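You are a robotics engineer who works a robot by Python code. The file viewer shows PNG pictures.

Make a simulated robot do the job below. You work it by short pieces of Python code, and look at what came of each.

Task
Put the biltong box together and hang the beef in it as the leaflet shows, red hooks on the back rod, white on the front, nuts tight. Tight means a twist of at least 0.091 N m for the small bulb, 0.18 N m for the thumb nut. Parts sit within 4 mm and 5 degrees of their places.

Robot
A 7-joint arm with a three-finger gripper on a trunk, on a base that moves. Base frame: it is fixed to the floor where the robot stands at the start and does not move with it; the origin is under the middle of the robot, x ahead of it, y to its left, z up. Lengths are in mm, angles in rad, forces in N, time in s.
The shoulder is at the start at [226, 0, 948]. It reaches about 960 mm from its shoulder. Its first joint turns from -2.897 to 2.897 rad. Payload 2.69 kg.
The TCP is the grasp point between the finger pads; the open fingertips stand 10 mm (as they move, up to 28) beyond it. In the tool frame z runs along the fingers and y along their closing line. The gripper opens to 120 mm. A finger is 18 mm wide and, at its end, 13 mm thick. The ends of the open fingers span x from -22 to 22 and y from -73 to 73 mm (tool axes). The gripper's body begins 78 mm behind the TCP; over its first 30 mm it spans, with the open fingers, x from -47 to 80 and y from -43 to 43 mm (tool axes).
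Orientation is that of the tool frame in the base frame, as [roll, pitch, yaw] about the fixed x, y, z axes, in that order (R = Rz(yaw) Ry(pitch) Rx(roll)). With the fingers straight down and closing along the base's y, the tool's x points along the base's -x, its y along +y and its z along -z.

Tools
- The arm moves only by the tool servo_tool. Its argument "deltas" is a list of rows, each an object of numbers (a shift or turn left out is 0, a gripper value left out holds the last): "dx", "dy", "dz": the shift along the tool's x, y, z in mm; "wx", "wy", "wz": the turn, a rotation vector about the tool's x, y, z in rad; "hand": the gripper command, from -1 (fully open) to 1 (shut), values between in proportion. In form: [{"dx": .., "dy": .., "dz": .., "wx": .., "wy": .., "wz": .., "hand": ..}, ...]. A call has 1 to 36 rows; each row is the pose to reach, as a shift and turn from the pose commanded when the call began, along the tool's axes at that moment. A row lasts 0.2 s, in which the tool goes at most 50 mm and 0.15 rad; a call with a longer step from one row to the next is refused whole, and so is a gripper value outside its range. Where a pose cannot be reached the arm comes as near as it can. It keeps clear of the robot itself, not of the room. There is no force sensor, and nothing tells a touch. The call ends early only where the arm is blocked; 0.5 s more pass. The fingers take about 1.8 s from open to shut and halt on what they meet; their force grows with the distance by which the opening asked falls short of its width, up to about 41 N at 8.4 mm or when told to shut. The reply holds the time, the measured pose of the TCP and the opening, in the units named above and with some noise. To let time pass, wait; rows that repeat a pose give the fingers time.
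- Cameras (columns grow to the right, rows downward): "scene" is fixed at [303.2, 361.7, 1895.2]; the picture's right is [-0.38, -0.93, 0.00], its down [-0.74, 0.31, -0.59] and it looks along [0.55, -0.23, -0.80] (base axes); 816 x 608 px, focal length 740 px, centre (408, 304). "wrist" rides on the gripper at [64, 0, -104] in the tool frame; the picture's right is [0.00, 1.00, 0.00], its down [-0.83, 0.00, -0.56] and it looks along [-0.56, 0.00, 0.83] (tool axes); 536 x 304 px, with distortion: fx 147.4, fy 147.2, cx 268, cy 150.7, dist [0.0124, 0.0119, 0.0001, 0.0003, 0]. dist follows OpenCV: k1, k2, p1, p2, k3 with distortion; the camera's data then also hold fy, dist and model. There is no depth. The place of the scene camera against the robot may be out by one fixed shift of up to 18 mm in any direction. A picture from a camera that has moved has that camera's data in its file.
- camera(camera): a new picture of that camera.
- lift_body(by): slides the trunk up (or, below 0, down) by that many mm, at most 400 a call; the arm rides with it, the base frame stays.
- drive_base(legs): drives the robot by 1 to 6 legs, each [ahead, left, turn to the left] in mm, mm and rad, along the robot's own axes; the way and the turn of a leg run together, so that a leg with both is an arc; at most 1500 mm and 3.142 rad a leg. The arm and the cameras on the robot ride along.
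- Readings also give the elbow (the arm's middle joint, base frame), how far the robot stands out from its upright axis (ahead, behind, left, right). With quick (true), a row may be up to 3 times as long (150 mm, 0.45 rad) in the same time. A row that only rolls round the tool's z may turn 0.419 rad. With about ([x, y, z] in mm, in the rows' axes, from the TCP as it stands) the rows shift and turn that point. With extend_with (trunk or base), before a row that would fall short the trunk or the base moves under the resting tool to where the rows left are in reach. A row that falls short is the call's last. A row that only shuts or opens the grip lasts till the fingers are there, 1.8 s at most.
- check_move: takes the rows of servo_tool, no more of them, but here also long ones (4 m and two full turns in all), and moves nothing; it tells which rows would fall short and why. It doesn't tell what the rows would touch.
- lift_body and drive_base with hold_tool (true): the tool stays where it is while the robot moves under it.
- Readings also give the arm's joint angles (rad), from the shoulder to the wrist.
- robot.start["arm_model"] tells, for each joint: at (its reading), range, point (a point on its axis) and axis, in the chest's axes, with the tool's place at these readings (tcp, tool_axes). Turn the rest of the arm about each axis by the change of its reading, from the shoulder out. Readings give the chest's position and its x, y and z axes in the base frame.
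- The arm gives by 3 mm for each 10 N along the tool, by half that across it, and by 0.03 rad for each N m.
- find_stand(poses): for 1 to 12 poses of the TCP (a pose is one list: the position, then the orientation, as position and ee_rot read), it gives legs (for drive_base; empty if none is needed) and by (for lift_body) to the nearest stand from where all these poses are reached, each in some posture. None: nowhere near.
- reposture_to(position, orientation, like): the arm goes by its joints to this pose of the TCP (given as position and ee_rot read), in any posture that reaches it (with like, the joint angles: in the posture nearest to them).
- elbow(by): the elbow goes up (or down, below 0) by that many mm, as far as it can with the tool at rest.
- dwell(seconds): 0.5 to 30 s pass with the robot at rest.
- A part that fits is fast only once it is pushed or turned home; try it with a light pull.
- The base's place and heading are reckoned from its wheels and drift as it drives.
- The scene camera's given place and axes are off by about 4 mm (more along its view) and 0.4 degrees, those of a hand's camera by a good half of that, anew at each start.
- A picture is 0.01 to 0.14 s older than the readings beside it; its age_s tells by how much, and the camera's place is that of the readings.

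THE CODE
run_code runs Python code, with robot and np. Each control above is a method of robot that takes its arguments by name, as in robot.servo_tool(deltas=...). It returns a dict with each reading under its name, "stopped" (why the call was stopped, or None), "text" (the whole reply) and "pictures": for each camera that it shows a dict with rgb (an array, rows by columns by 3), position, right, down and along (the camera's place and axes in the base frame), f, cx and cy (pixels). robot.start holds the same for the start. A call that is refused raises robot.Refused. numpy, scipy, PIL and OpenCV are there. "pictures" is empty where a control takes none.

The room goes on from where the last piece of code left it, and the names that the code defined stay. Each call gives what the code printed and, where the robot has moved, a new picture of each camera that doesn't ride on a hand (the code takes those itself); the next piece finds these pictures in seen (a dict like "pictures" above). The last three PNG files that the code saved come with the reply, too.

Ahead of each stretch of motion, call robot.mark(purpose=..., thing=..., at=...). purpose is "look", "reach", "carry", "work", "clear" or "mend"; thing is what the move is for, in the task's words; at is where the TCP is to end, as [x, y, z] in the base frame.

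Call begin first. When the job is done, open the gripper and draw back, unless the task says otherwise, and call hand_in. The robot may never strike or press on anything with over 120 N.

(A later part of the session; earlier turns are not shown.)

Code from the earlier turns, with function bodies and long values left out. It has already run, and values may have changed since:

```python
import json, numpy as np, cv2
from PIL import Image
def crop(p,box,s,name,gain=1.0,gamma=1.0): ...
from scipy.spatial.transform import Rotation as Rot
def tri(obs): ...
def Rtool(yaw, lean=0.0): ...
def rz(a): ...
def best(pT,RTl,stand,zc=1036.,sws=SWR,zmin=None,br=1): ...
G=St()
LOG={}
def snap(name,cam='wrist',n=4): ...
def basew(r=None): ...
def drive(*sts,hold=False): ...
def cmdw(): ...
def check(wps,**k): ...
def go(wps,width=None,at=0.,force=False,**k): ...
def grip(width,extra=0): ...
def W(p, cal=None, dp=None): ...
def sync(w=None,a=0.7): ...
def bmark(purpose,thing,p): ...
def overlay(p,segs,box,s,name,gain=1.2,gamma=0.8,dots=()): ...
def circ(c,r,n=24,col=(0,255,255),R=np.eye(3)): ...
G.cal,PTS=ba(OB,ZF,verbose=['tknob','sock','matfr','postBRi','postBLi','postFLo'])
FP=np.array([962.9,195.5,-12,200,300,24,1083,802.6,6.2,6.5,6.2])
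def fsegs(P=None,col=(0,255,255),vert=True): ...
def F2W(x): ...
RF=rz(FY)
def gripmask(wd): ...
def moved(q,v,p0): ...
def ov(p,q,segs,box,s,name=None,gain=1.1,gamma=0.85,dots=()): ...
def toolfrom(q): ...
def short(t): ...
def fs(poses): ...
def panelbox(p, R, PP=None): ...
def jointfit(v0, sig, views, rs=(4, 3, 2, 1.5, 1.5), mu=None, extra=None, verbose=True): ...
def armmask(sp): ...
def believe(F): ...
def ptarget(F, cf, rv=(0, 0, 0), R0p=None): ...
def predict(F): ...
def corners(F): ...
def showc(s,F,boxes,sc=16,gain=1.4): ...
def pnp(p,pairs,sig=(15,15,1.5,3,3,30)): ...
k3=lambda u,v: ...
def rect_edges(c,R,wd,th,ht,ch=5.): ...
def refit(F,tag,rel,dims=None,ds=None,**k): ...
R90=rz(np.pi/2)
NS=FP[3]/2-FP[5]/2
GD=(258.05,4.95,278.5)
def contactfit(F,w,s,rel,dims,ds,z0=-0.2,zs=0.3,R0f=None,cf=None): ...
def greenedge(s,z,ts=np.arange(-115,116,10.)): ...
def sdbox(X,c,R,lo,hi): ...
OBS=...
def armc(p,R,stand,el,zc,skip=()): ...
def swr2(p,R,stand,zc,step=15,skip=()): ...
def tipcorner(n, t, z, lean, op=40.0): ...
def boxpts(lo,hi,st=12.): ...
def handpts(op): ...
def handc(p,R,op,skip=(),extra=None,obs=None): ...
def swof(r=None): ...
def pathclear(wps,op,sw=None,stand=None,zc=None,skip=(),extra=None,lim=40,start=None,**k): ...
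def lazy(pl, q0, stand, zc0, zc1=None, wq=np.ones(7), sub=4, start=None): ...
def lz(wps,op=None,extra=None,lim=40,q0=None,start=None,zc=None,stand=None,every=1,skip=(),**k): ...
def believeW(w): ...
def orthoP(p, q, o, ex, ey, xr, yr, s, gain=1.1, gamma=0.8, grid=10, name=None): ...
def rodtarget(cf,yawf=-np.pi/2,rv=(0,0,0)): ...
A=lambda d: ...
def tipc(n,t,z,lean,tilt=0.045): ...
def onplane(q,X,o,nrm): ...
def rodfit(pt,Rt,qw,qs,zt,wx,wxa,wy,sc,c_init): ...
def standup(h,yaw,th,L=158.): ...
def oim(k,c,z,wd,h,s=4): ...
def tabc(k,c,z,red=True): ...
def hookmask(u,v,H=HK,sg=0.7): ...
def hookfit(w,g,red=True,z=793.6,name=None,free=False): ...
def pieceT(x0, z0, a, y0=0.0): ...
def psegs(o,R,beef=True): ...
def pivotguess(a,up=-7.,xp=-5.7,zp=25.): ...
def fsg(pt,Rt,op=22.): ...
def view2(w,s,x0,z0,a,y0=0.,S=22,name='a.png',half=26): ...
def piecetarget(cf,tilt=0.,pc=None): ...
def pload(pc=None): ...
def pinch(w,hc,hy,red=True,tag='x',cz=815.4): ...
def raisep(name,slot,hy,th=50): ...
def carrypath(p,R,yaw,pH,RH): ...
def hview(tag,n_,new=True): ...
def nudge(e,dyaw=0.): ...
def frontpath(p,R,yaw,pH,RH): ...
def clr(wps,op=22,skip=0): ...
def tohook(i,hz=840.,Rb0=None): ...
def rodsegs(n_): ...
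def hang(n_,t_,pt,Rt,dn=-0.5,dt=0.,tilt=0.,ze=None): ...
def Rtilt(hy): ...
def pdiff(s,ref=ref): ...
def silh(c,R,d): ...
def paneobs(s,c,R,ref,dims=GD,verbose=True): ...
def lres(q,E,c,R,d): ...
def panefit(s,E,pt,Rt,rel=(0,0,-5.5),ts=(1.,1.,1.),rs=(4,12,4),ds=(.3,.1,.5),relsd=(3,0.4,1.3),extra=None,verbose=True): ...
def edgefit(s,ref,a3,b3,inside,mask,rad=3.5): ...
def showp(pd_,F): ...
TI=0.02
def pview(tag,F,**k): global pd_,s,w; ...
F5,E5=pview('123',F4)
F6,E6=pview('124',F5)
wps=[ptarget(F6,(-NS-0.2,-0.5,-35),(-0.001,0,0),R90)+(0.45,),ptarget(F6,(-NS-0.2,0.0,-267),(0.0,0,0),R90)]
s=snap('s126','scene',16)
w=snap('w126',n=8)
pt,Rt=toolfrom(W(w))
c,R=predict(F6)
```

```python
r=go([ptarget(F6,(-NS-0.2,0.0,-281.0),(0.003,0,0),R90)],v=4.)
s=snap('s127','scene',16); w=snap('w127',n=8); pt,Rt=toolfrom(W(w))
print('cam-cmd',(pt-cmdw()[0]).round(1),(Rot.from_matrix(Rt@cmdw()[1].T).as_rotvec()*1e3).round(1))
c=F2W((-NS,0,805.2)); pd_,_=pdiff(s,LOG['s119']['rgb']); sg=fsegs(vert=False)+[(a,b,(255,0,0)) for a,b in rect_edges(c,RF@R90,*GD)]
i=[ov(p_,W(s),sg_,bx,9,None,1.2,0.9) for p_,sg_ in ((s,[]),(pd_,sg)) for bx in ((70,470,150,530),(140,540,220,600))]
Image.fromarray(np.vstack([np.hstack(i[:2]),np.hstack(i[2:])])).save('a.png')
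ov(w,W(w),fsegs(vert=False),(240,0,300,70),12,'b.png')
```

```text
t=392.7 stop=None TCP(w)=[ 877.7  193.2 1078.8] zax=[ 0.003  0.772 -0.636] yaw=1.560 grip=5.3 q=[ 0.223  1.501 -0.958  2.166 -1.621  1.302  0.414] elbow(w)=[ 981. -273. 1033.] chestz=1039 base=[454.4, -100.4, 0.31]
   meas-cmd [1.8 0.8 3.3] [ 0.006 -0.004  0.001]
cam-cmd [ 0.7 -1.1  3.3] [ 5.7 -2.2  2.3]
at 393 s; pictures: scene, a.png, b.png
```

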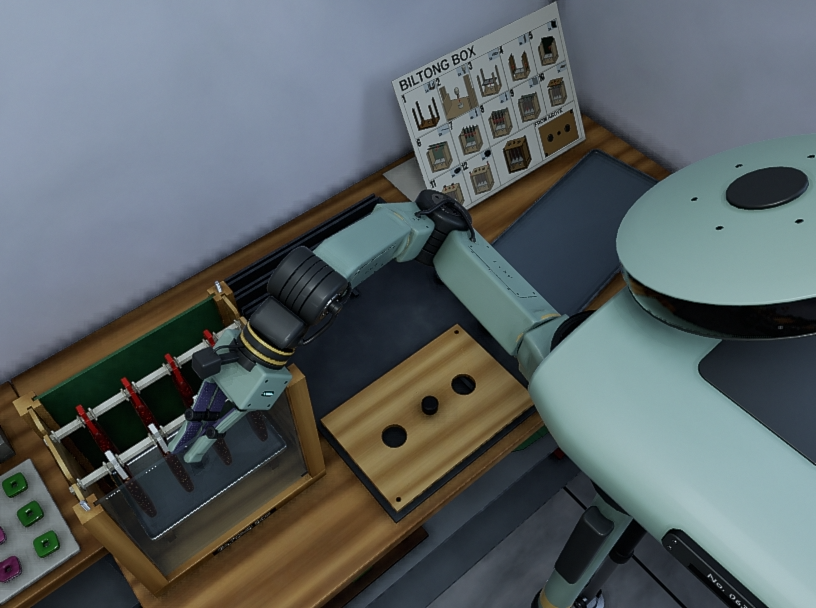

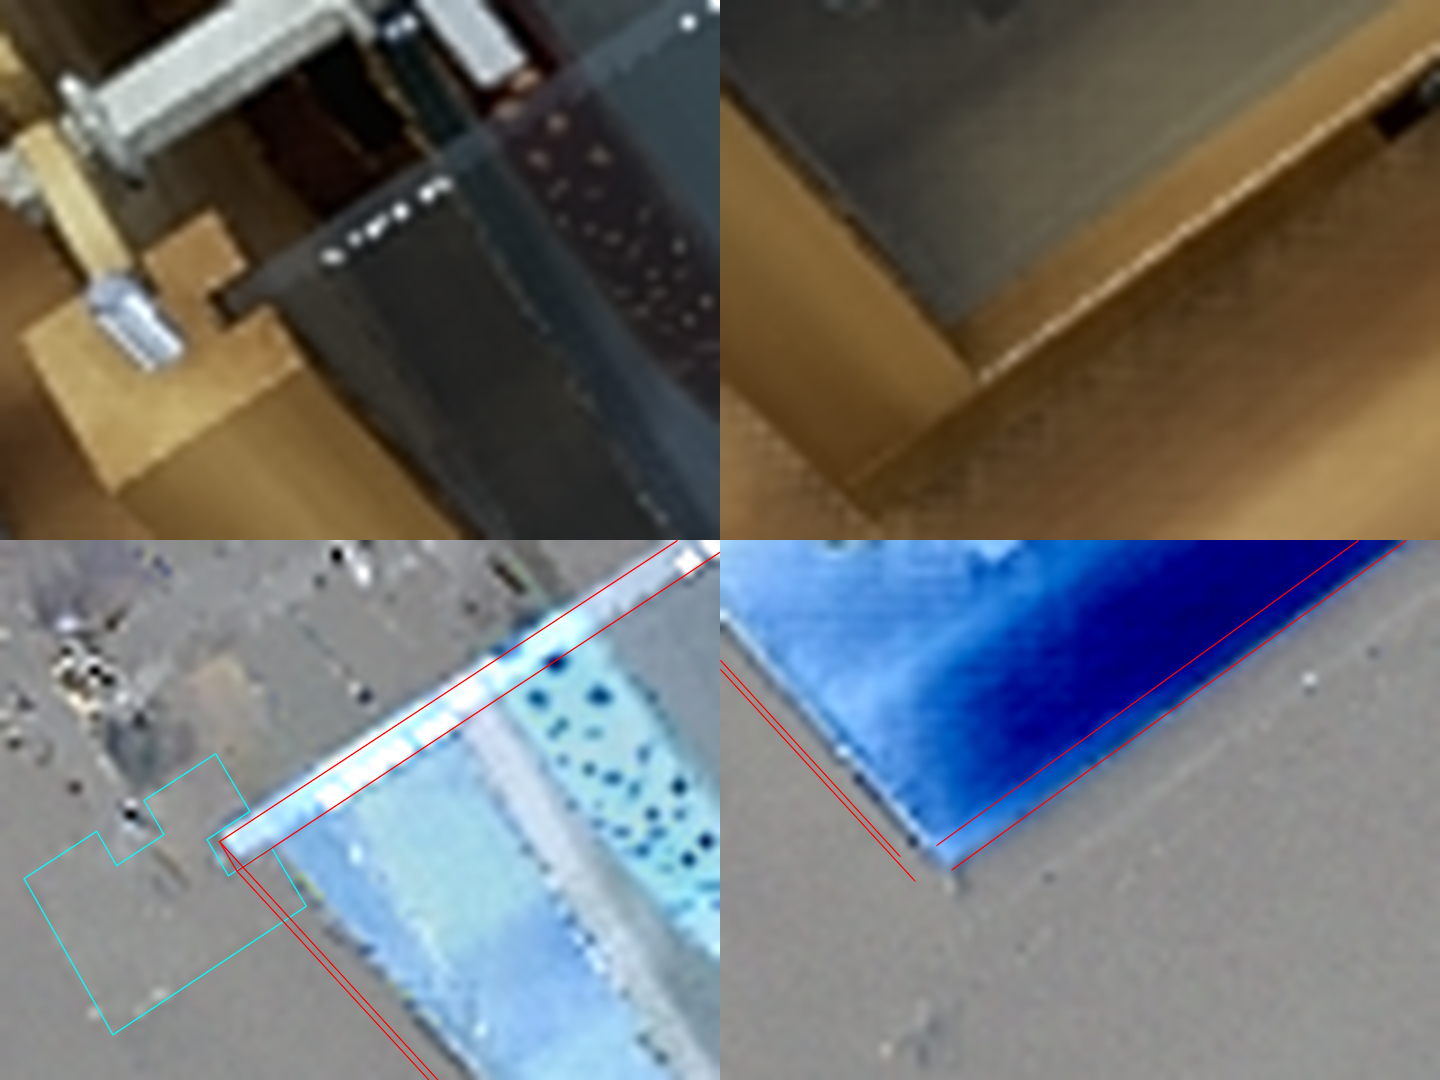

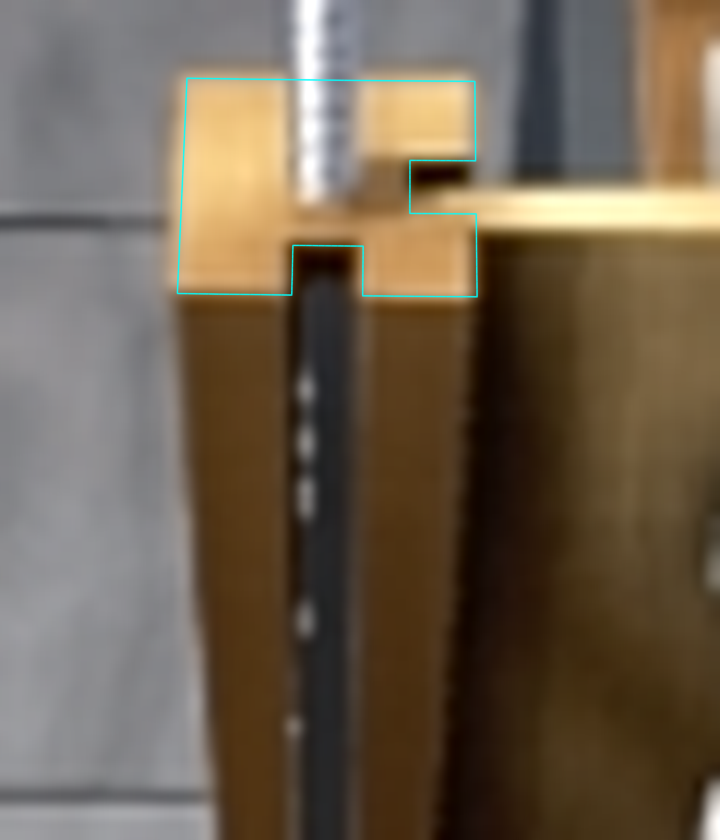

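```python
s=LOG['s116']; sm=dict(s); 
a=crop(s,(300,255,540,530),4,'a.png',1.5,0.7)
ims=[overlay(s,[],bx,16,None,2.6,0.7) for bx in ((312,273,352,309),(474,304,514,340),(425,260,485,296))]
ims2=[overlay(s,[],bx,16,None,1.6,0.8) for bx in ((410,387,450,423),(374,418,414,454),(440,364,500,400))]
Image.fromarray(np.vstack([np.hstack(ims),np.hstack(ims2)])).resize((1680,864),Image.LANCZOS).save('b.png')
crop(s,(420,60,600,235),7,'c.png',1.0,1.0)
print([k for k in LOG])
```

```text
['w1', 'w2', 'w3', 'w0', 's0', 'w4', 'w5', 'w6', 's6', 'w7', 'w8', 'w9', 'w10', 's10', 'w11', 'w12', 'w13', 'w14', 'w15', 'w16', 'w17', 'w18', 'w19', 'w20', 'w21', 'w22', 'w23', 'w24', 'w25', 'w26', 'w27', 'w28', 'w29', 'w30', 'w30b', 'w31', 'w32', 'w33', 'w34', 's34', 'w35', 's35', 'w36', 's36', 'w37', 's37', 'w38', 's38', 'w39', 's39', 'w40', 'w41', 'w42', 'w43', 's43', 'w44', 's44', 'w45', 's45', 'w46', 'w47', 's47', 'w48', 'w49', 'w50', 'w51', 'w52', 's52', 'w53', 's53', 'w54', 's54', 'w55', 's55', 'w56', 's56', 'w57', 's57', 's58', 'w58', 's59', 'w59', 's60', 'w60', 's61', 'w61', 'w62', 's62', 'w63', 'w64', 'w65', 's65', 'w66', 's66', 'w67', 's67', 'w68', 's68', 'w69', 'w70', 'w71', 'w72', 'w73', 'w74', 'w75', 's75', 'w76', 's76', 's77', 'w77', 'w78', 's78', 'w79', 'w80', 'w81', 'w82', 's82', 'w83', 's83', 'w84', 's84', 'w85', 's85', 'w86', 's86', 'w87', 's87', 'w88a', 'w88', 's88', 'w89', 's89', 'w90p', 'w90', 's90', 'w91', 's91', 'w92', 's92', 'w93a', 'w93', 's93', 'w94p', 'w94', 's94', 'w95', 's95', 'w96', 's96', 'w97', 's97', 'w98p', 'w98', 's98', 'w99', 's99', 'w100', 's100', 'w101', 's101', 'w102p', 'w102', 's102', 'w103', 's103', 'w104', 's104', 'w105', 's105', 'w106p', 'w106', 's106', 'w107', 's107', 'w108', 's108', 'w109', 's109', 'w110', 's110', 'w111p', 'w111', 's111', 'w112', 's112',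 'w113', 's113', 'w114', 's114', 'w115', 'w115p', 'w116', 's116', 'w117', 's117', 'w118', 's118', 'w119', 's119', 'w120', 'w121', 's121', 'w122', 's122', 'w123', 's123', 'w124', 's124', 'w125', 's125', 's126', 'w126', 's127', 'w127']
at 393 s; pictures: a.png, b.png, c.png
```

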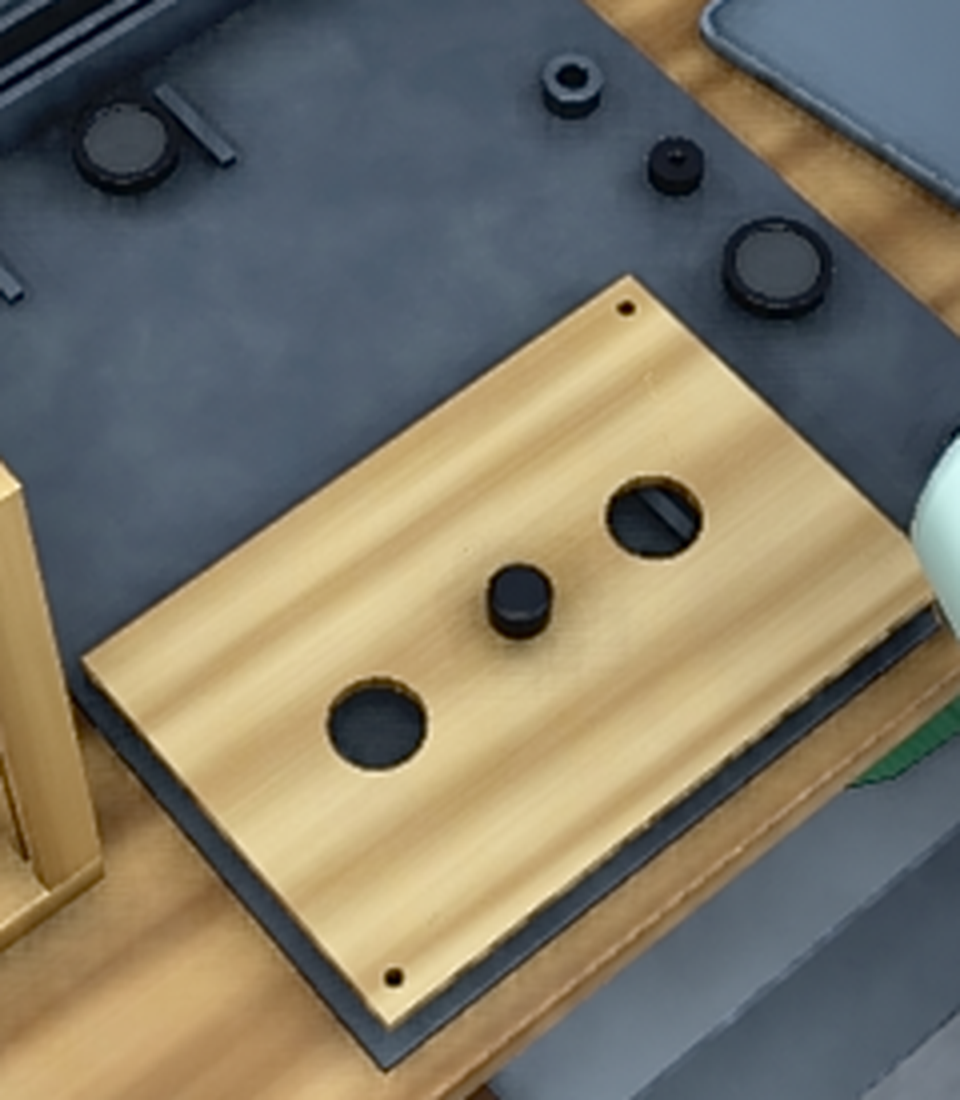

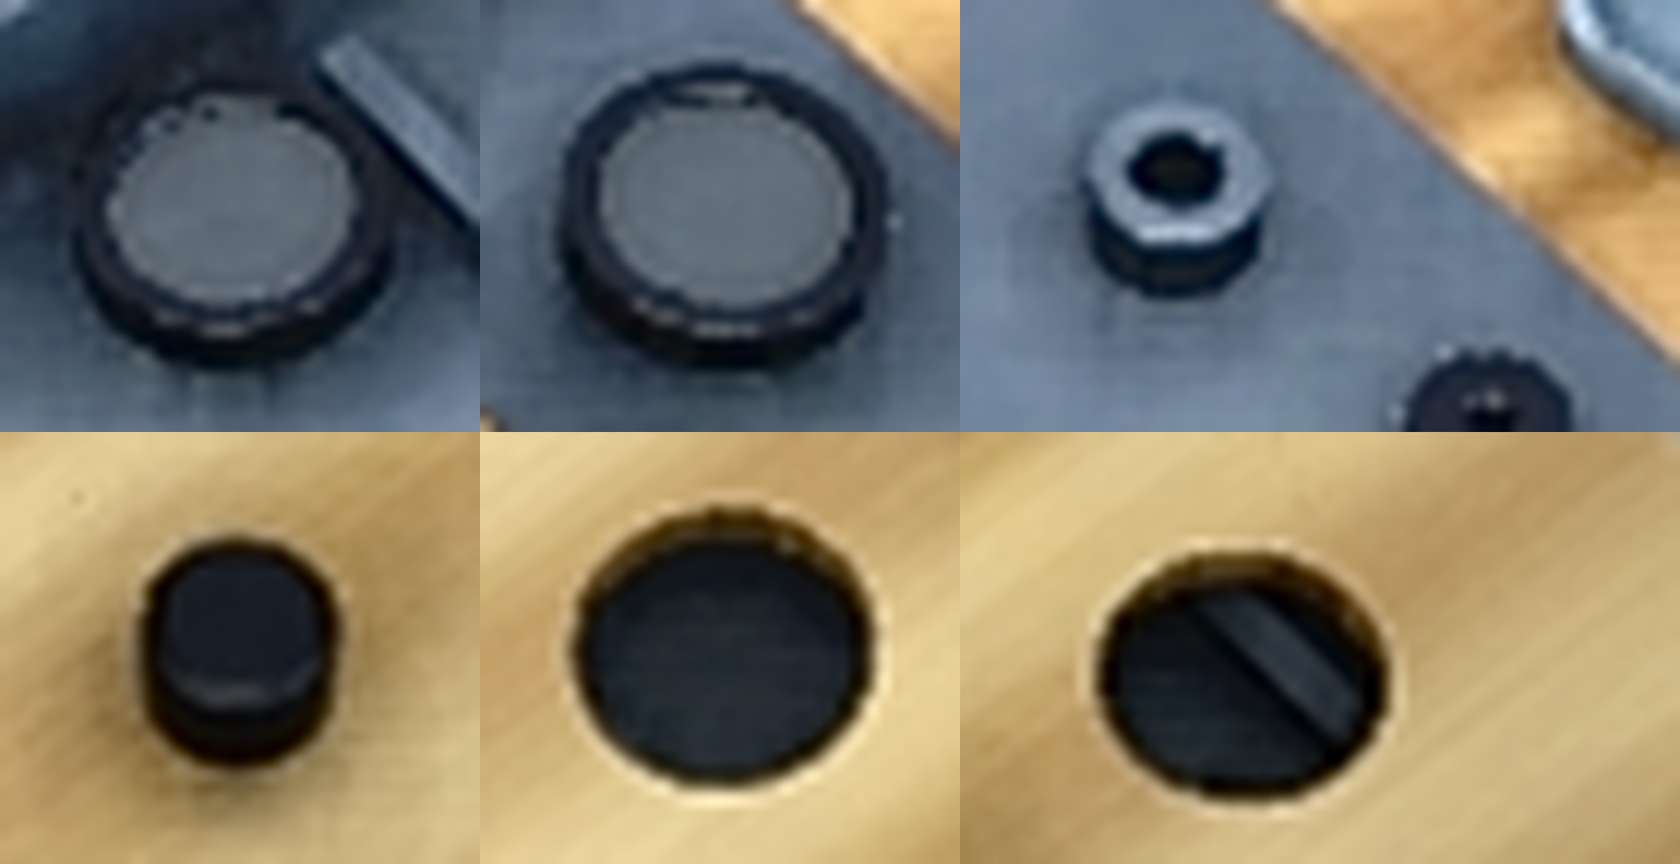

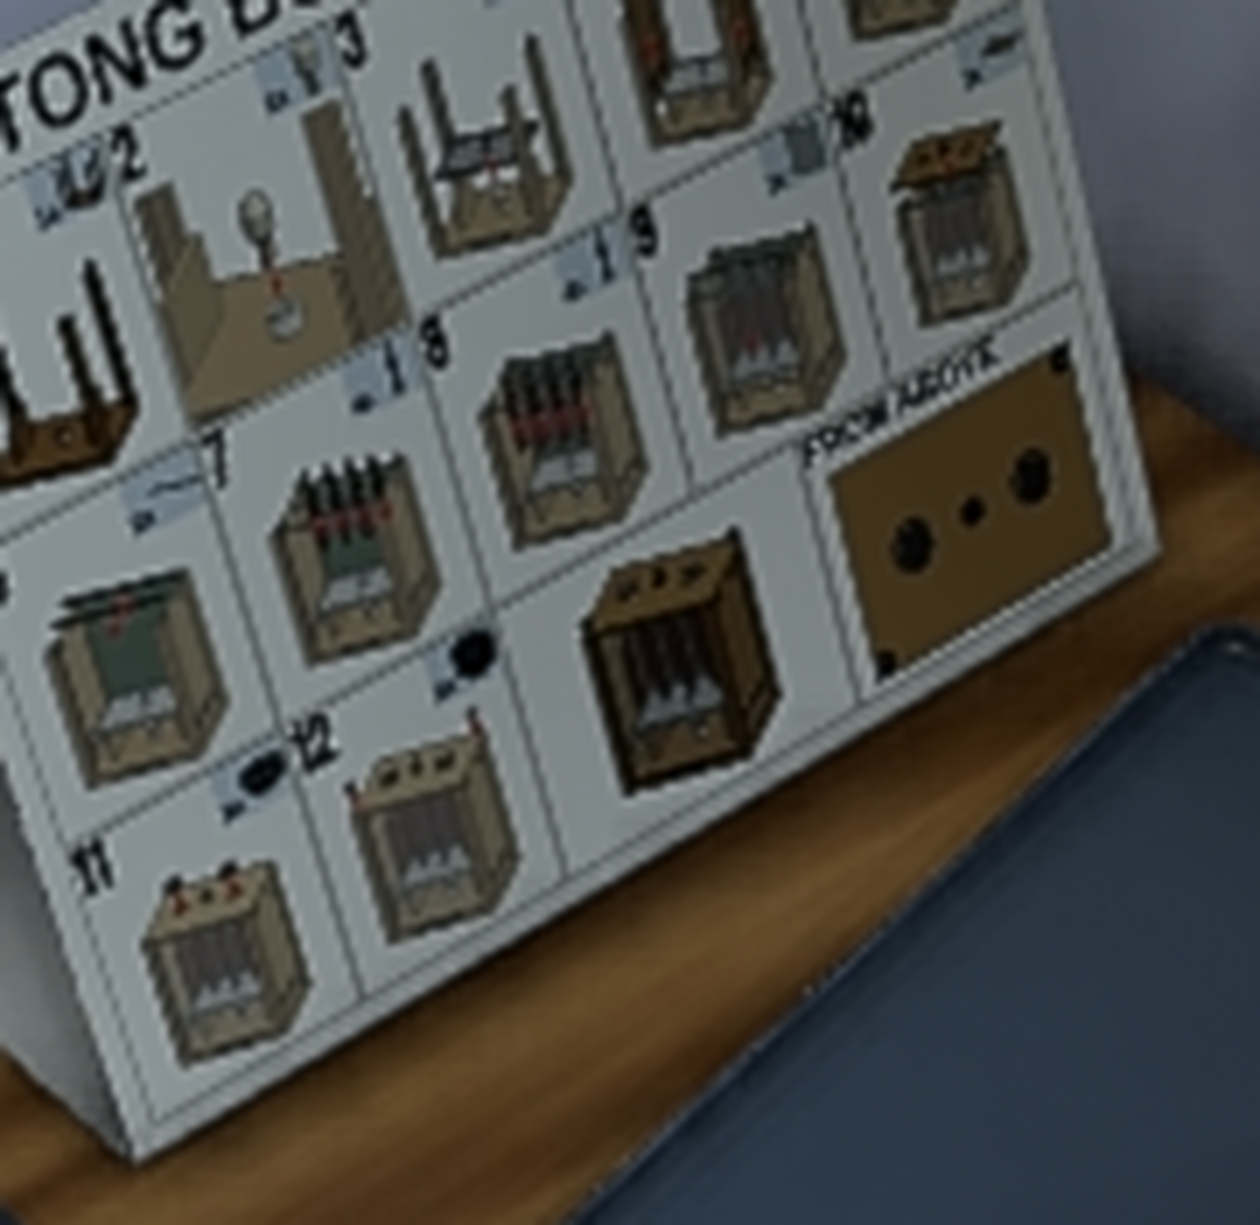

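```python
st0=(0,0,0)
print('d   ',*['%11d'%z for z in (815,830,900,1000,1100,1125,1140,1150,1160,1170)])
for d in range(180,760,40):
    row=[]
    for z in (815,830,900,1000,1100,1125,1140,1150,1160,1170):
        o=best((226.5+d,0,z),Rtool(0,0),st0,zc=1038,sws=np.radians(np.arange(0,150,2.)),zmin=500)
        row.append('%5.2f/%3d  '%(o[0],np.degrees(o[1])) if o else '     -     ')
    print(d,*row)
stD=basew(); print(stD)
for lean in (0,8,12,16,20):
    for yaw in (0.5,1.0,np.pi/2):
        row=[]
        for z in (1122,1150,1160,1175):
            o=best((963,195,z),Rtool(yaw,A(lean)),stD,zc=1038); row.append('%5.2f/%3d'%(o[0],np.degrees(o[1])) if o else '    -    ')
        for z in (835,900,1000):
            o=best((833,-148,z),Rtool(yaw,A(lean)),stD,zc=1038); row.append('%5.2f/%3d'%(o[0],np.degrees(o[1])) if o else '    -    ')
        print(lean,round(yaw,2),*row)
```

```text
d            815         830         900        1000        1100        1125        1140        1150        1160        1170
180      -           -           -           -       0.16/ 82    0.13/ 80    0.11/ 80    0.10/ 80    0.08/ 80    0.06/ 80  
220      -           -           -       0.07/ 66    0.16/ 82    0.13/ 82    0.10/ 82    0.08/ 82    0.07/ 82    0.05/ 80  
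260      -           -       0.02/ 62    0.17/ 76    0.15/ 82    0.12/ 82    0.10/ 82    0.08/ 82    0.07/ 82    0.05/ 82  
300  0.08/ 59    0.09/ 62    0.13/ 68    0.27/ 84    0.14/ 84    0.11/ 82    0.09/ 82    0.07/ 82    0.06/ 82    0.05/ 82  
340  0.21/ 68    0.21/ 70    0.25/ 76    0.28/ 84    0.14/ 84    0.10/ 84    0.08/ 82    0.06/ 82    0.05/ 82    0.04/ 82  
380  0.34/ 76    0.34/ 76    0.38/ 84    0.27/ 84    0.13/ 84    0.09/ 84    0.07/ 82    0.06/ 82    0.04/ 82    0.03/ 82  
420  0.47/ 84    0.47/ 84    0.39/ 84    0.27/ 84    0.13/ 84    0.09/ 84    0.07/ 82    0.05/ 82    0.04/ 82    0.02/ 82  
460  0.49/ 84    0.47/ 84    0.39/ 84    0.27/ 84    0.12/ 84    0.08/ 82    0.06/ 82    0.05/ 82    0.04/ 82    0.02/ 82  
500  0.50/ 84    0.48/ 84    0.39/ 84    0.26/ 84    0.12/ 82    0.08/ 82    0.06/ 82    0.05/ 82    0.03/ 82    0.01/ 82  
540  0.50/ 84    0.48/ 84    0.39/ 84    0.25/ 84    0.12/ 82    0.08/ 82    0.05/ 82    0.04/ 82    0.02/ 82    0.00/ 80  
580  0.49/ 84    0.47/ 84    0.38/ 84    0.25/ 82    0.10/ 82    0.07/ 80    0.05/ 80    0.03/ 80    0.01/ 80        -     
620  0.49/ 82    0.47/ 82    0.39/ 82    0.25/ 82    0.10/ 78    0.06/ 76    0.04/ 76    0.02/ 74    0.00/ 70        -     
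660  0.49/ 80    0.47/ 80    0.38/ 80    0.24/ 78        -           -           -           -           -           -     
700  0.49/ 76    0.47/ 76    0.38/ 76        -           -           -           -           -           -           -     
740      -           -           -           -           -           -           -           -           -           -     
[ 398.659 -232.605    0.018]
0 0.5  0.06/ 84  0.02/ 84  0.00/ 84     -         -         -      0.08/ 72
0 1.0  0.06/ 84  0.02/ 84  0.00/ 84     -         -         -      0.08/ 72
0 1.57  0.06/ 84  0.02/ 84  0.00/ 84     -         -         -      0.08/ 72
8 0.5  0.11/ 84  0.07/ 84  0.06/ 84  0.04/ 84     -         -      0.00/ 59
8 1.0  0.13/ 90  0.09/ 90  0.07/ 90  0.05/ 90     -         -      0.02/ 59
8 1.57  0.16/ 90  0.11/ 90  0.10/ 90  0.07/ 90     -         -      0.05/ 66
12 0.5  0.12/ 84  0.08/ 84  0.06/ 84  0.04/ 84     -         -         -    
12 1.0  0.18/ 90  0.14/ 90  0.12/ 90  0.10/ 90     -         -         -    
12 1.57  0.18/ 90  0.14/ 90  0.12/ 90  0.10/ 90     -         -      0.04/ 66
16 0.5  0.12/ 90  0.09/ 90  0.08/ 90  0.06/ 90     -         -         -    
16 1.0  0.19/ 90  0.15/ 90  0.13/ 90  0.11/ 96     -         -         -    
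16 1.57  0.24/ 96  0.20/ 96  0.19/ 96  0.16/ 96     -         -      0.03/ 66
20 0.5  0.14/ 90  0.11/ 90  0.10/ 90  0.08/ 90     -         -         -    
20 1.0  0.23/ 96  0.19/ 96  0.18/ 96  0.16/ 96     -         -         -    
20 1.57  0.26/ 96  0.22/ 96  0.20/102  0.18/102     -         -      0.01/ 66
at 393 s; pictures: none, as the robot has not moved
```

```python
p,R=cmdw()
def zmax(n,t,Rv,lo=1090,hi=1200):
    txt=''
    for _ in range(6):
        z=(lo+hi)/2; tx=check([(p+[0,-10,40],R),((n,t,1090),Rv),((n,t,z),Rv)],v=20.)[1]
        if 'every row' in tx: lo=z
        else: hi=z; txt=tx
    return round(lo),txt
for n,t in ((850,0),(900,100),(940,140),(963,195),(963,240),(876,332),(963,300)):
    z,tx=zmax(n,t,Rtool(1.0,0)); print((n,t),'d %.0f'%np.hypot(n-625,t+228.5),z,tx[:230])
for lean in (5,10):
    print(lean,zmax(963,195,Rtool(np.pi/2,A(lean)))[0])
```

```text
(850, 0) d 321 1198 
(900, 100) d 428 1190 would fall short: row 17 (row 17: joint 2, 6 at its end (1 is at the shoulder); short by 5.0 mm and 0.0 rad; no clear posture reaches the last pose from here; it does with the base 100.0 mm ahead and 0.0 to the left; it does with 
(940, 140) d 485 1185 would fall short: row 16 (row 16: joint 2, 6 at its end (1 is at the shoulder); short by 5.0 mm and 0.0 rad; no clear posture reaches the last pose from here; it does with the base 100.0 mm ahead and 0.0 to the left; it does with 
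(963, 195) d 542 1178 would fall short: row 16 (row 16: joint 2, 6 at its end (1 is at the shoulder); short by 5.0 mm and 0.0 rad; no clear posture reaches the last pose from here; it does with the base 100.0 mm ahead and 0.0 to the left; it does with 
(963, 240) d 578 1172 would fall short: row 16 (row 16: joint 2, 6 at its end (1 is at the shoulder); short by 5.0 mm and 0.0 rad; no clear posture reaches the last pose from here; it does with the base 100.0 mm ahead and 0.0 to the left; it does with 
(876, 332) d 614 1169 would fall short: row 16 (row 16: joint 2, 6 at its end (1 is at the shoulder); short by 5.0 mm and 0.017 rad; no clear posture reaches the last pose from here; it does with the base 71.0 mm ahead and 71.0 to the left; it does wit
(963, 300) d 627 1157 would fall short: row 15 (row 15: joint 2, 6 at its end (1 is at the shoulder); short by 4.0 mm and 0.0 rad; no clear posture reaches the last pose from here; it does with the base 71.0 mm ahead and 71.0 to the left; it does with 
5 1198
10 1198
at 393 s; pictures: scene
```

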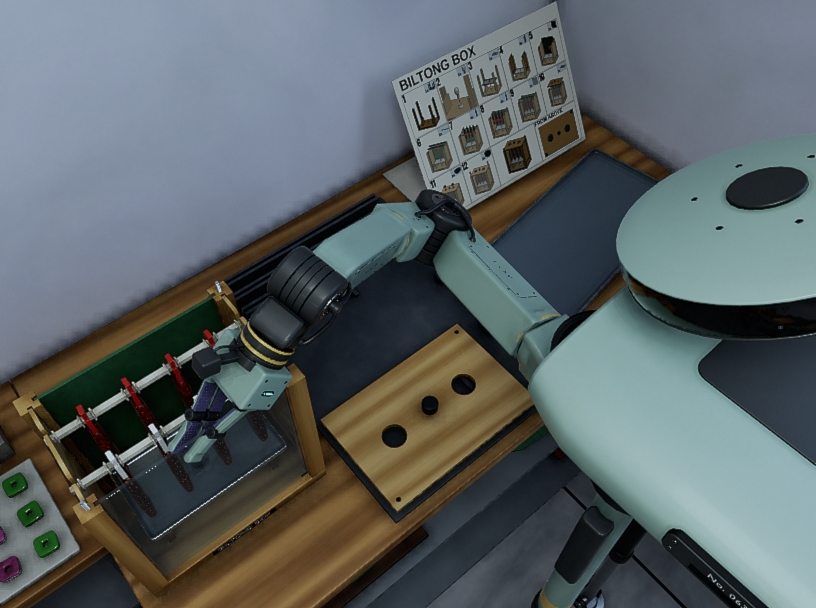

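```python
def ring(c,R,x,y,r,z=0,n=16):
    P=[c+R@np.array([x+r*np.cos(a),y+r*np.sin(a),z]) for a in np.linspace(0,2*np.pi,n+1)]; return list(zip(P,P[1:]))
def lidsegs(c,R,D,Wd,th=None):
    L=lambda *x:c+R@np.array(x,float); a,b=D/2,Wd/2; P=[L(a,b,0),L(a,-b,0),L(-a,-b,0),L(-a,b,0)]
    S=[]
    for p_,q_ in zip(P,P[1:]+P[:1]):
        for f in (0,1/3,2/3): S.append((p_+f*(q_-p_),p_+(f+1/3)*(q_-p_)))
    if th: S+=[(p_-R[:,2]*th,q_-R[:,2]*th) for p_,q_ in S[6:]]
    return S
s=dict(LOG['s116']); s['rgb']=(LOG['s116']['rgb']+LOG['s119']['rgb']+LOG['s121']['rgb']+LOG['s114']['rgb'])/4; SL=s; qs=W(s)
mk=np.zeros((608,816),bool); mk[380:440,520:]=True; mk[410:430,315:326]=True
def f_(v):
    c=np.array([v[0],v[1],v[2]]); R=rz(v[3]*1e-3); return qs,lidsegs(c,R,v[4],v[5]),[]
v=jointfit(np.array([833.6,-148,803.3,0,200,300.]),np.array([3,3,0.05,10,2,2]),[(s,f_,mk,0.3)],rs=(2.5,2,1.5,1.2))
LV=v.copy(); c=v[:3]; R=rz(v[3]*1e-3)
orthoP(s,qs,c,-R[:,1],R[:,0],(-160,160),(-110,110),4.5,name='a.png',gain=1.2)
i=[orthoP(s,qs,c+R@[sx*87,-sx*137,0],-R[:,1],R[:,0],(-15,15),(-15,15),20,gain=1.2,grid=5) for sx in (1,-1)]
j=[orthoP(s,qs,F2W((sx*87,-sx*137,FP[6])),-RF[:,1],RF[:,0],(-15,15),(-15,30),20,gain=1.2,grid=5) for sx in (1,-1)]
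Image.fromarray(np.vstack([np.hstack(i),np.hstack(j)])).resize((900,1125)).save('b.png')
```

```text
v [ 834.76 -147.49  803.3    -9.51  200.96  301.45]
sd [0.05 0.05 0.05 0.51 0.1  0.1 ]
[(207, np.float64(0.08))]
at 393 s; pictures: a.png, b.png
```

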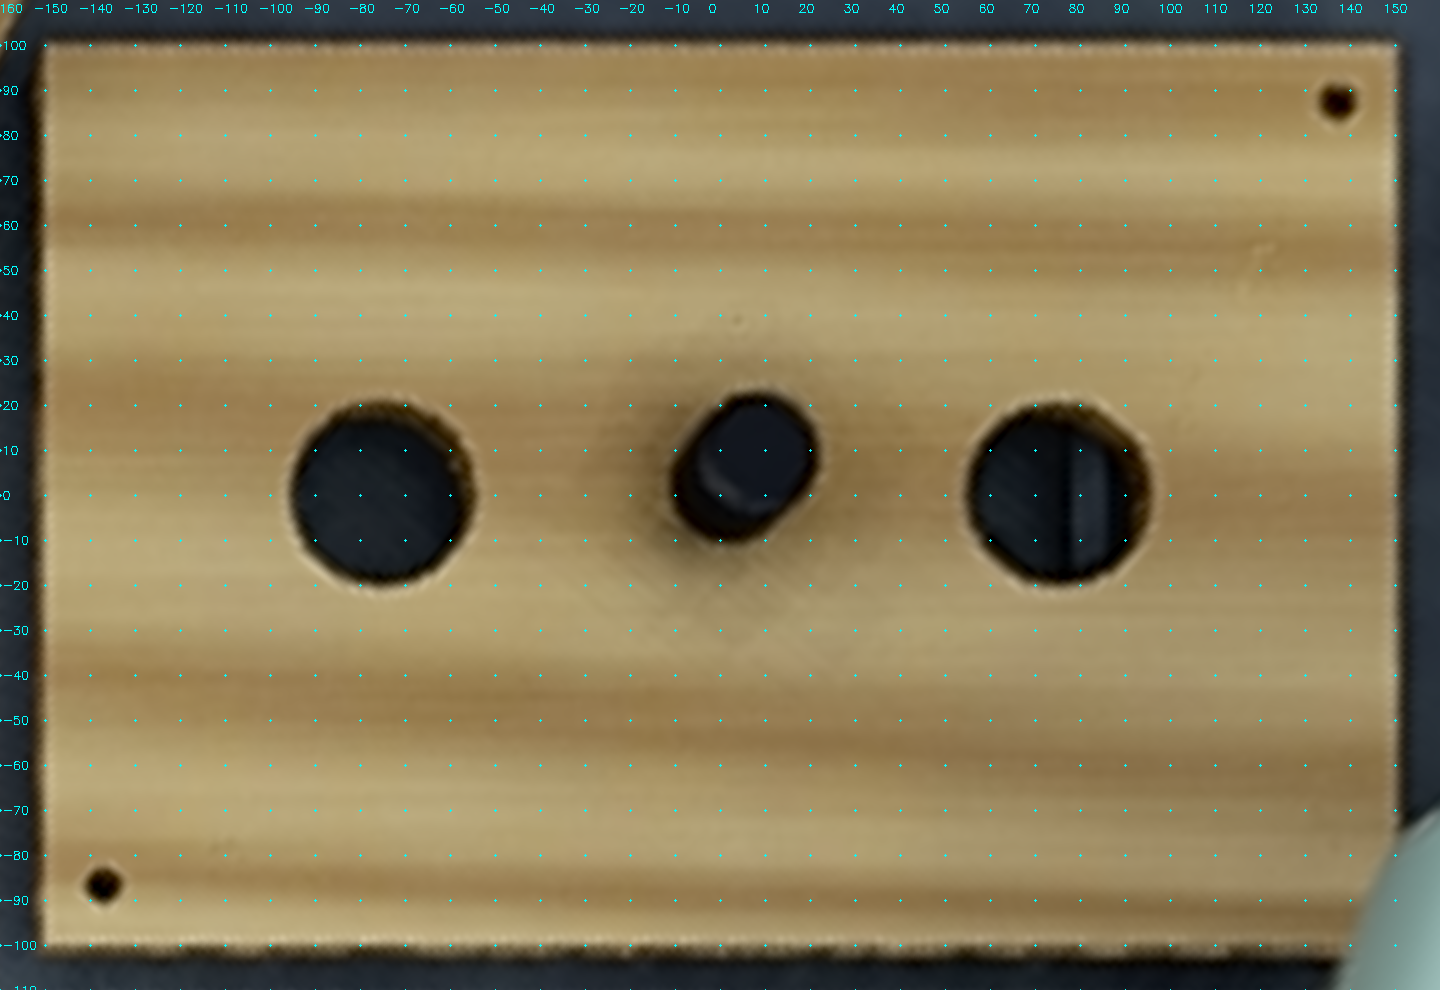

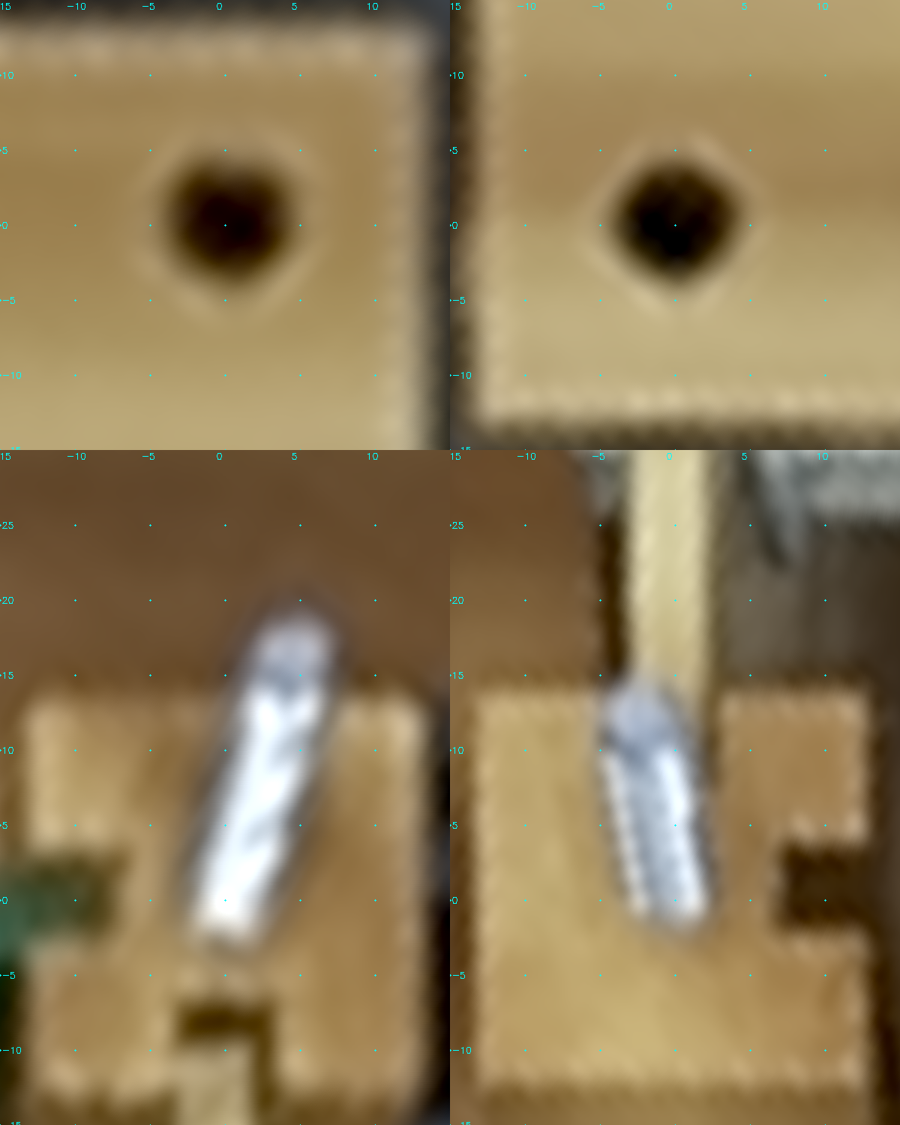

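```python
print(W(s)['position'])
def vcheck(wps,st,**k):
    b=basew(); Rr=rz(b[2]-st[2]); T=lambda p:np.array([b[0],b[1],0])+Rr@(np.array(p,float)-[st[0],st[1],0])
    return check([(T(x[0]),Rr@x[1]) for x in wps],**k)
stE=(290,0,-0.2); RV=Rtool(0,0)
for nm,P in dict(lid=(835,-147,835),lidup=(963,195,1155),cap1=(1139.5,-171.6,824),cap2=(895,-353,824),nut1=(967,-359,818),nut2=(770,-352,818),capL=(964,270,1135),capR=(962,120,1135),BR=(1048,57,1145),FL=(878,332.5,1145)).items():
    o=best(P,RV,stE,zc=1038,sws=np.radians(np.arange(0,150,3.)))
    print(nm,'m%.2f sw%d'%(o[0],np.degrees(o[1])),o[2].round(2),o[3].round(),vcheck([((800,250,1150),Rtool(1,0.4)),((850,-100,1080),RV),((P[0],P[1],max(P[2],950)),RV),(P,RV)],stE)[1][:150])
p,R=cmdw()
wps=[(p+[0,-14,42],R),((868,60,1150),Rtool(1.3,0.6)),((858,-50,1120),Rtool(0.6,0.25)),((850,-115,1040),RV)]
O=lz(wps,30,every=2,lim=45,skip=('pane',)); print(check(wps))
```

```text
[ 410.313  254.051 1892.576]
lid m0.21 sw69 [ 1.29  1.95 -1.62  2.36 -1.33  1.27  0.82] [ 573. -377. 1168.] every row is in reach
lidup m0.03 sw81 [ 0.08  2.13 -1.29  1.27 -1.07  1.96  1.18] [ 809.  -95. 1238.] every row is in reach
cap1 m0.48 sw81 [ 0.58  1.68 -1.68  1.16 -1.42  1.51  0.38] [ 792. -271. 1075.] every row is in reach
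cap2 m0.48 sw84 [ 1.4   1.68 -1.6   1.84 -1.47  1.51  0.24] [ 537. -404. 1076.] every row is in reach
nut1 m0.49 sw84 [ 1.2   1.67 -1.62  1.6  -1.48  1.52  0.19] [ 607. -392. 1070.] every row is in reach
nut2 m0.40 sw81 [ 1.75  1.73 -1.61  2.16 -1.46  1.45  0.2 ] [ 412. -388. 1093.] every row is in reach
capL m0.06 sw81 [-0.14  2.1  -1.38  1.14 -1.14  1.94  1.22] [ 820.  -29. 1226.] every row is in reach
capR m0.06 sw84 [ 0.31  2.07 -1.2   1.46 -1.07  1.95  1.15] [ 798. -167. 1223.] every row is in reach
BR m0.05 sw81 [ 0.29  2.12 -1.36  1.14 -1.13  1.96  0.8 ] [ 797. -156. 1231.] every row is in reach
FL m0.05 sw81 [-0.27  2.12 -1.32  1.24 -1.1   1.95  1.46] [ 812.    9. 1233.] every row is in reach
u0.87 [ 876.  179. 1110.] sw112 el[ 983. -277. 1055.] m0.42 q7=0.4  || frame:-9fing
u1.58 [ 871.  109. 1136.] sw108 el[ 970. -313. 1106.] m0.40 q7=0.6  || frame:15fing
u2.11 [ 867.   48. 1147.] sw104 el[ 952. -344. 1144.] m0.32 q7=0.7  || frame:26fing
u2.42 [ 864.   14. 1137.] sw99 el[ 936. -363. 1165.] m0.25 q7=0.9  || frame:31thumb
u2.73 [ 861.  -21. 1128.] sw93 el[ 919. -382. 1183.] m0.19 q7=1.1  || frame:39thumb
u3.06 [ 858.  -54. 1115.] sw88 el[ 901. -402. 1195.] m0.15 q7=1.3  || 
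u3.43 [ 855.  -78. 1085.] sw86 el[ 888. -426. 1190.] m0.18 q7=1.5  || 
u3.81 [ 852. -103. 1055.] sw85 el[ 872. -451. 1183.] m0.21 q7=1.6  || 
u4.00 [ 850. -115. 1040.] sw84 el[ 863. -463. 1178.] m0.23 q7=1.7  || 
(18, 'every row is in reach')
at 393 s; pictures: scene
```

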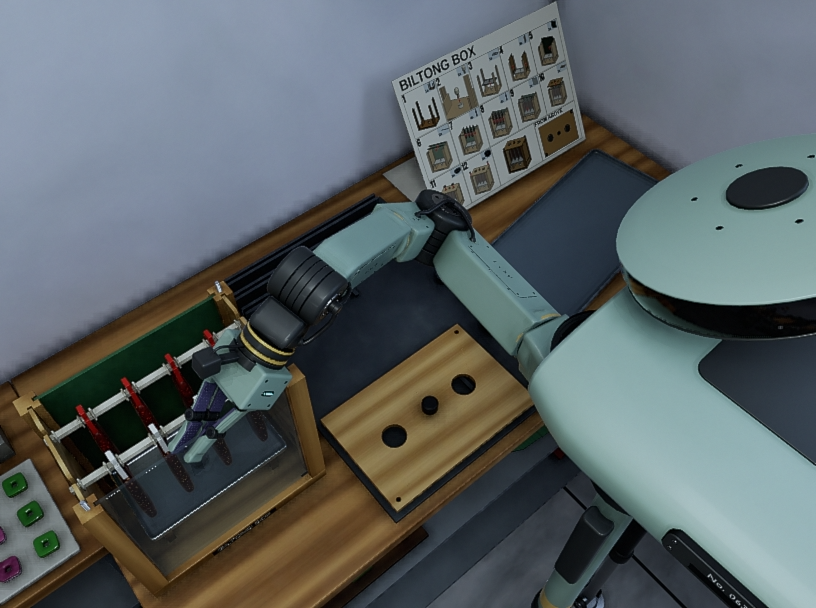

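```python
OBS.pop('pane',None)
bmark('clear','clear front pane',p+[0,-14,42]); grip(19)
bmark('reach','lid',(835,-147,835))
wps=[(p+[0,-14,45],R,0.8),((868,60,1153),Rtool(1.3,0.6)),((856,-50,1122),Rtool(0.6,0.25)),((842,-125,1020),RV)]
r=go(wps,width=42,at=1.3)
w=snap('w128',n=8); s=snap('s128','scene',16); sync(w); pt0,Rt0=toolfrom(W(w)); print(pt0)
r=drive(stE,hold=True); G.cal['drv'][G.drive]=G.cal['drv'][G.drive-1].copy(); print(r['text'])
w=snap('w129',n=12); sync(w)
cL=LV[:3]; RL=rz(LV[3]*1e-3)
overlay(w,fsegs(vert=True)+[(a,b,(255,0,0)) for a,b in lidsegs(cL,RL,200,300)],(0,0,536,220),3,'a.png',dots=[PTS[k] for k in ('lidh','nut1','nut2','cap1','cap2','lknob','leaf','racktl','racktr','matfr')])
```

```text
t=393.3 stop=None TCP(w)=[ 878.1  193.5 1076.5] zax=[ 0.005  0.772 -0.636] yaw=1.558 grip=18.9 q=[ 0.225  1.499 -0.962  2.169 -1.625  1.3    0.414] elbow(w)=[ 982. -277. 1032.] chestz=1038 base=[454.5, -100.5, 0.31]
t=397.4 stop=None TCP(w)=[ 843.7 -123.3 1019.5] zax=[ 0.006  0.003 -1.   ] yaw=0.001 grip=42.0 q=[ 0.906  1.869 -0.895  2.402 -0.867  1.754  1.689] elbow(w)=[ 857. -475. 1165.] chestz=1038 base=[454.5, -100.4, 0.31]
   meas-cmd [ 1.7  1.7 -0.5] [ 0.003 -0.006  0.001]
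   read-cmd [ 1.7  1.7 -0.5]  cam-cmd [ 0.5  1.  -0.8] [ 0.003 -0.007  0.001]
[ 842.49  -123.983 1019.236]
t=403.1 stop=None TCP(w)=[ 843.3 -121.5 1019.2] zax=[ 0.005  0.003 -1.   ] yaw=-0.004 grip=42.0 q=[ 1.056  1.658 -0.963  2.142 -1.14   2.012  1.014] elbow(w)=[ 644. -374. 1085.] chestz=1033 base=[276.5, 92.5, 0.092]
base(w) [283.734   3.3    -0.2  ]
time_s: 403.1
position: [848.3, 133.9, 1019.2]
ee_rot: [-3.139, -0.005, 0.288]
grip_width: 42.0
joint angles: [1.056, 1.658, -0.963, 2.142, -1.14, 2.012, 1.014]
elbow: [729.6, -165.0, 1085.1]
trunk travel left (down, up): [-611.0, 2.0]
robot x, y, heading: [276.5, 92.5, 0.092]
stands out: [657.0, 306.0, 306.0, 369.0]
chest position: [405.2, 101.9, 1033.4]
chest axes: [[0.9957, 0.0923, -0.0002], [-0.0923, 0.9957, 0.0002], [0.0002, -0.0002, 1.0]]
at 403 s; pictures: scene, a.png
```

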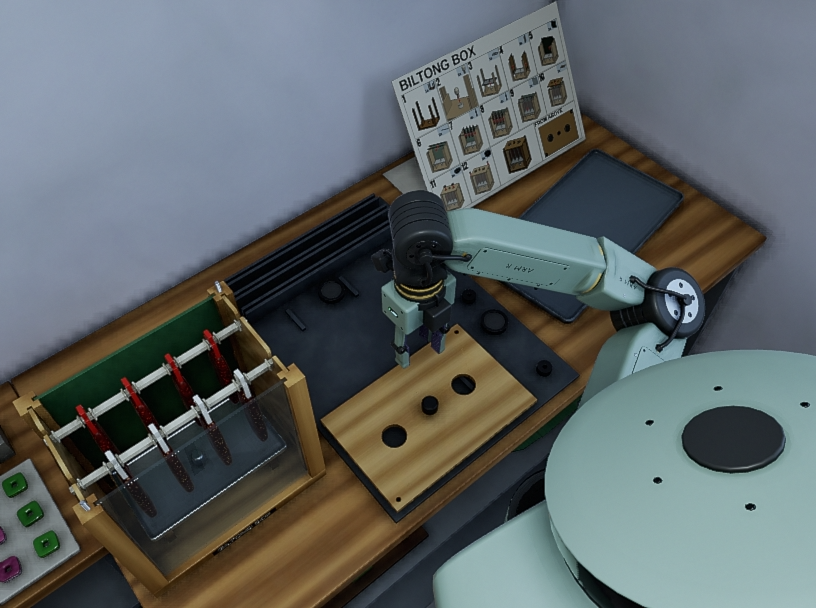

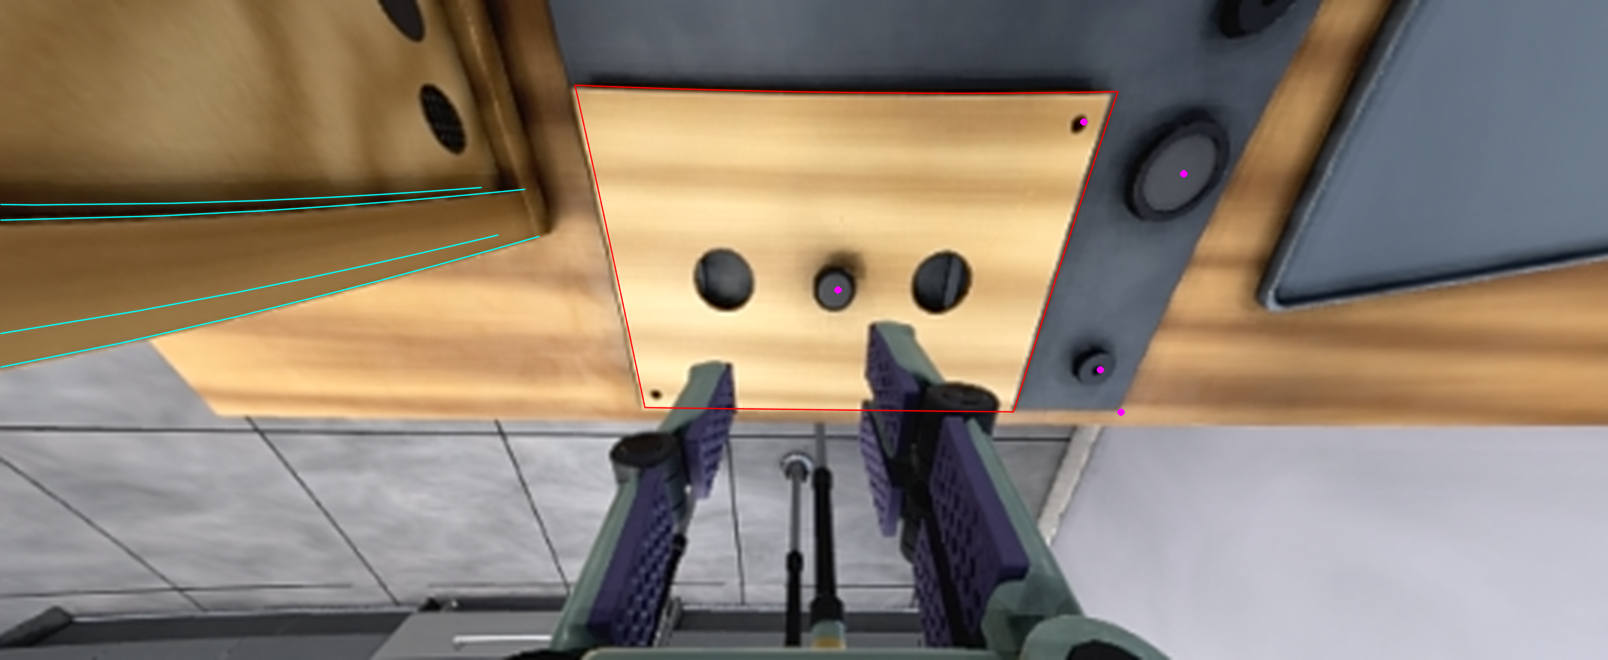

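```python
def lidall(c,R,D=200.9,Wd=301.3,rv=20.4,rh=3.9,tv=75.1,vents=True):
    S=lidsegs(c,R,D,Wd)
    if vents: S+=ring(c,R,0,tv,rv,n=20)+ring(c,R,0,-tv,rv,n=20)
    return S
w8=LOG['w128']; q8=W(w8); q9=W(w); gm=gripmask(42)
def fs1(v): return W(SL),lidall(v[:3],rz(v[3]*1e-3),v[4],v[5],v[6],tv=v[7]),[]
def fw8(v): return moved(q8,v[8:14],q8['position']),lidall(v[:3],rz(v[3]*1e-3),v[4]+v[20],v[5]+v[20],v[6]-v[20]/2,tv=v[7]),[]
def fw9(v): return moved(q9,v[14:20],q9['position']),lidall(v[:3],rz(v[3]*1e-3),v[4]+v[20],v[5]+v[20],v[6]-v[20]/2,tv=v[7]),[]
v0=np.r_[LV,20.2,75,np.zeros(13)]
v=jointfit(v0,np.r_[2,2,1.5,5,1,1,1,1,1.5,1.5,1.,3,3,3,5,5,1.,3,3,10,1.],[(SL,fs1,mk,0.3),(w8,fw8,gm,0.3),(w,fw9,gm,0.3)],rs=(3,2,1.5,1.2))
LV2=v.copy(); cL=v[:3].copy(); RL=rz(v[3]*1e-3); q9f=fw9(v)[0]
ov(w,q9f,[(a,b,(255,0,0)) for a,b in fw9(v)[1]]+circ(cL+[0,0,24],12.5)+circ(cL+RL@[87,-137.1,0],3.9)+circ(cL+RL@[-87,137.1,0],3.9),(180,20,420,150),6,'a.png')
kt=tri([(q9f,(834/3,290/3)),(W(SL),(410+(238/0.875/16),387+((625-432)/0.875/16)))]); print('knob top',kt)
```

```text
v [ 835.15 -147.88  802.27   -9.83  201.36  301.59   20.56   75.27   -0.46   -0.55   -0.22   -1.18   -1.07   -0.41    1.     -2.27    1.23   -0.82   -1.69   -2.42    0.12]
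sd [0.31 0.29 0.77 0.48 0.17 0.24 0.08 0.09 0.63 0.68 0.55 1.65 1.67 0.63 0.66 0.75 0.55 1.81 1.72 0.64 0.16]
[(251, np.float64(0.1)), (224, np.float64(0.09)), (224, np.float64(0.11))]
knob top (array([ 837.9  , -145.404,  832.578]), [array([-0.7, -0.4]), array([ 0.9, -0.3])])
at 403 s; pictures: a.png
```

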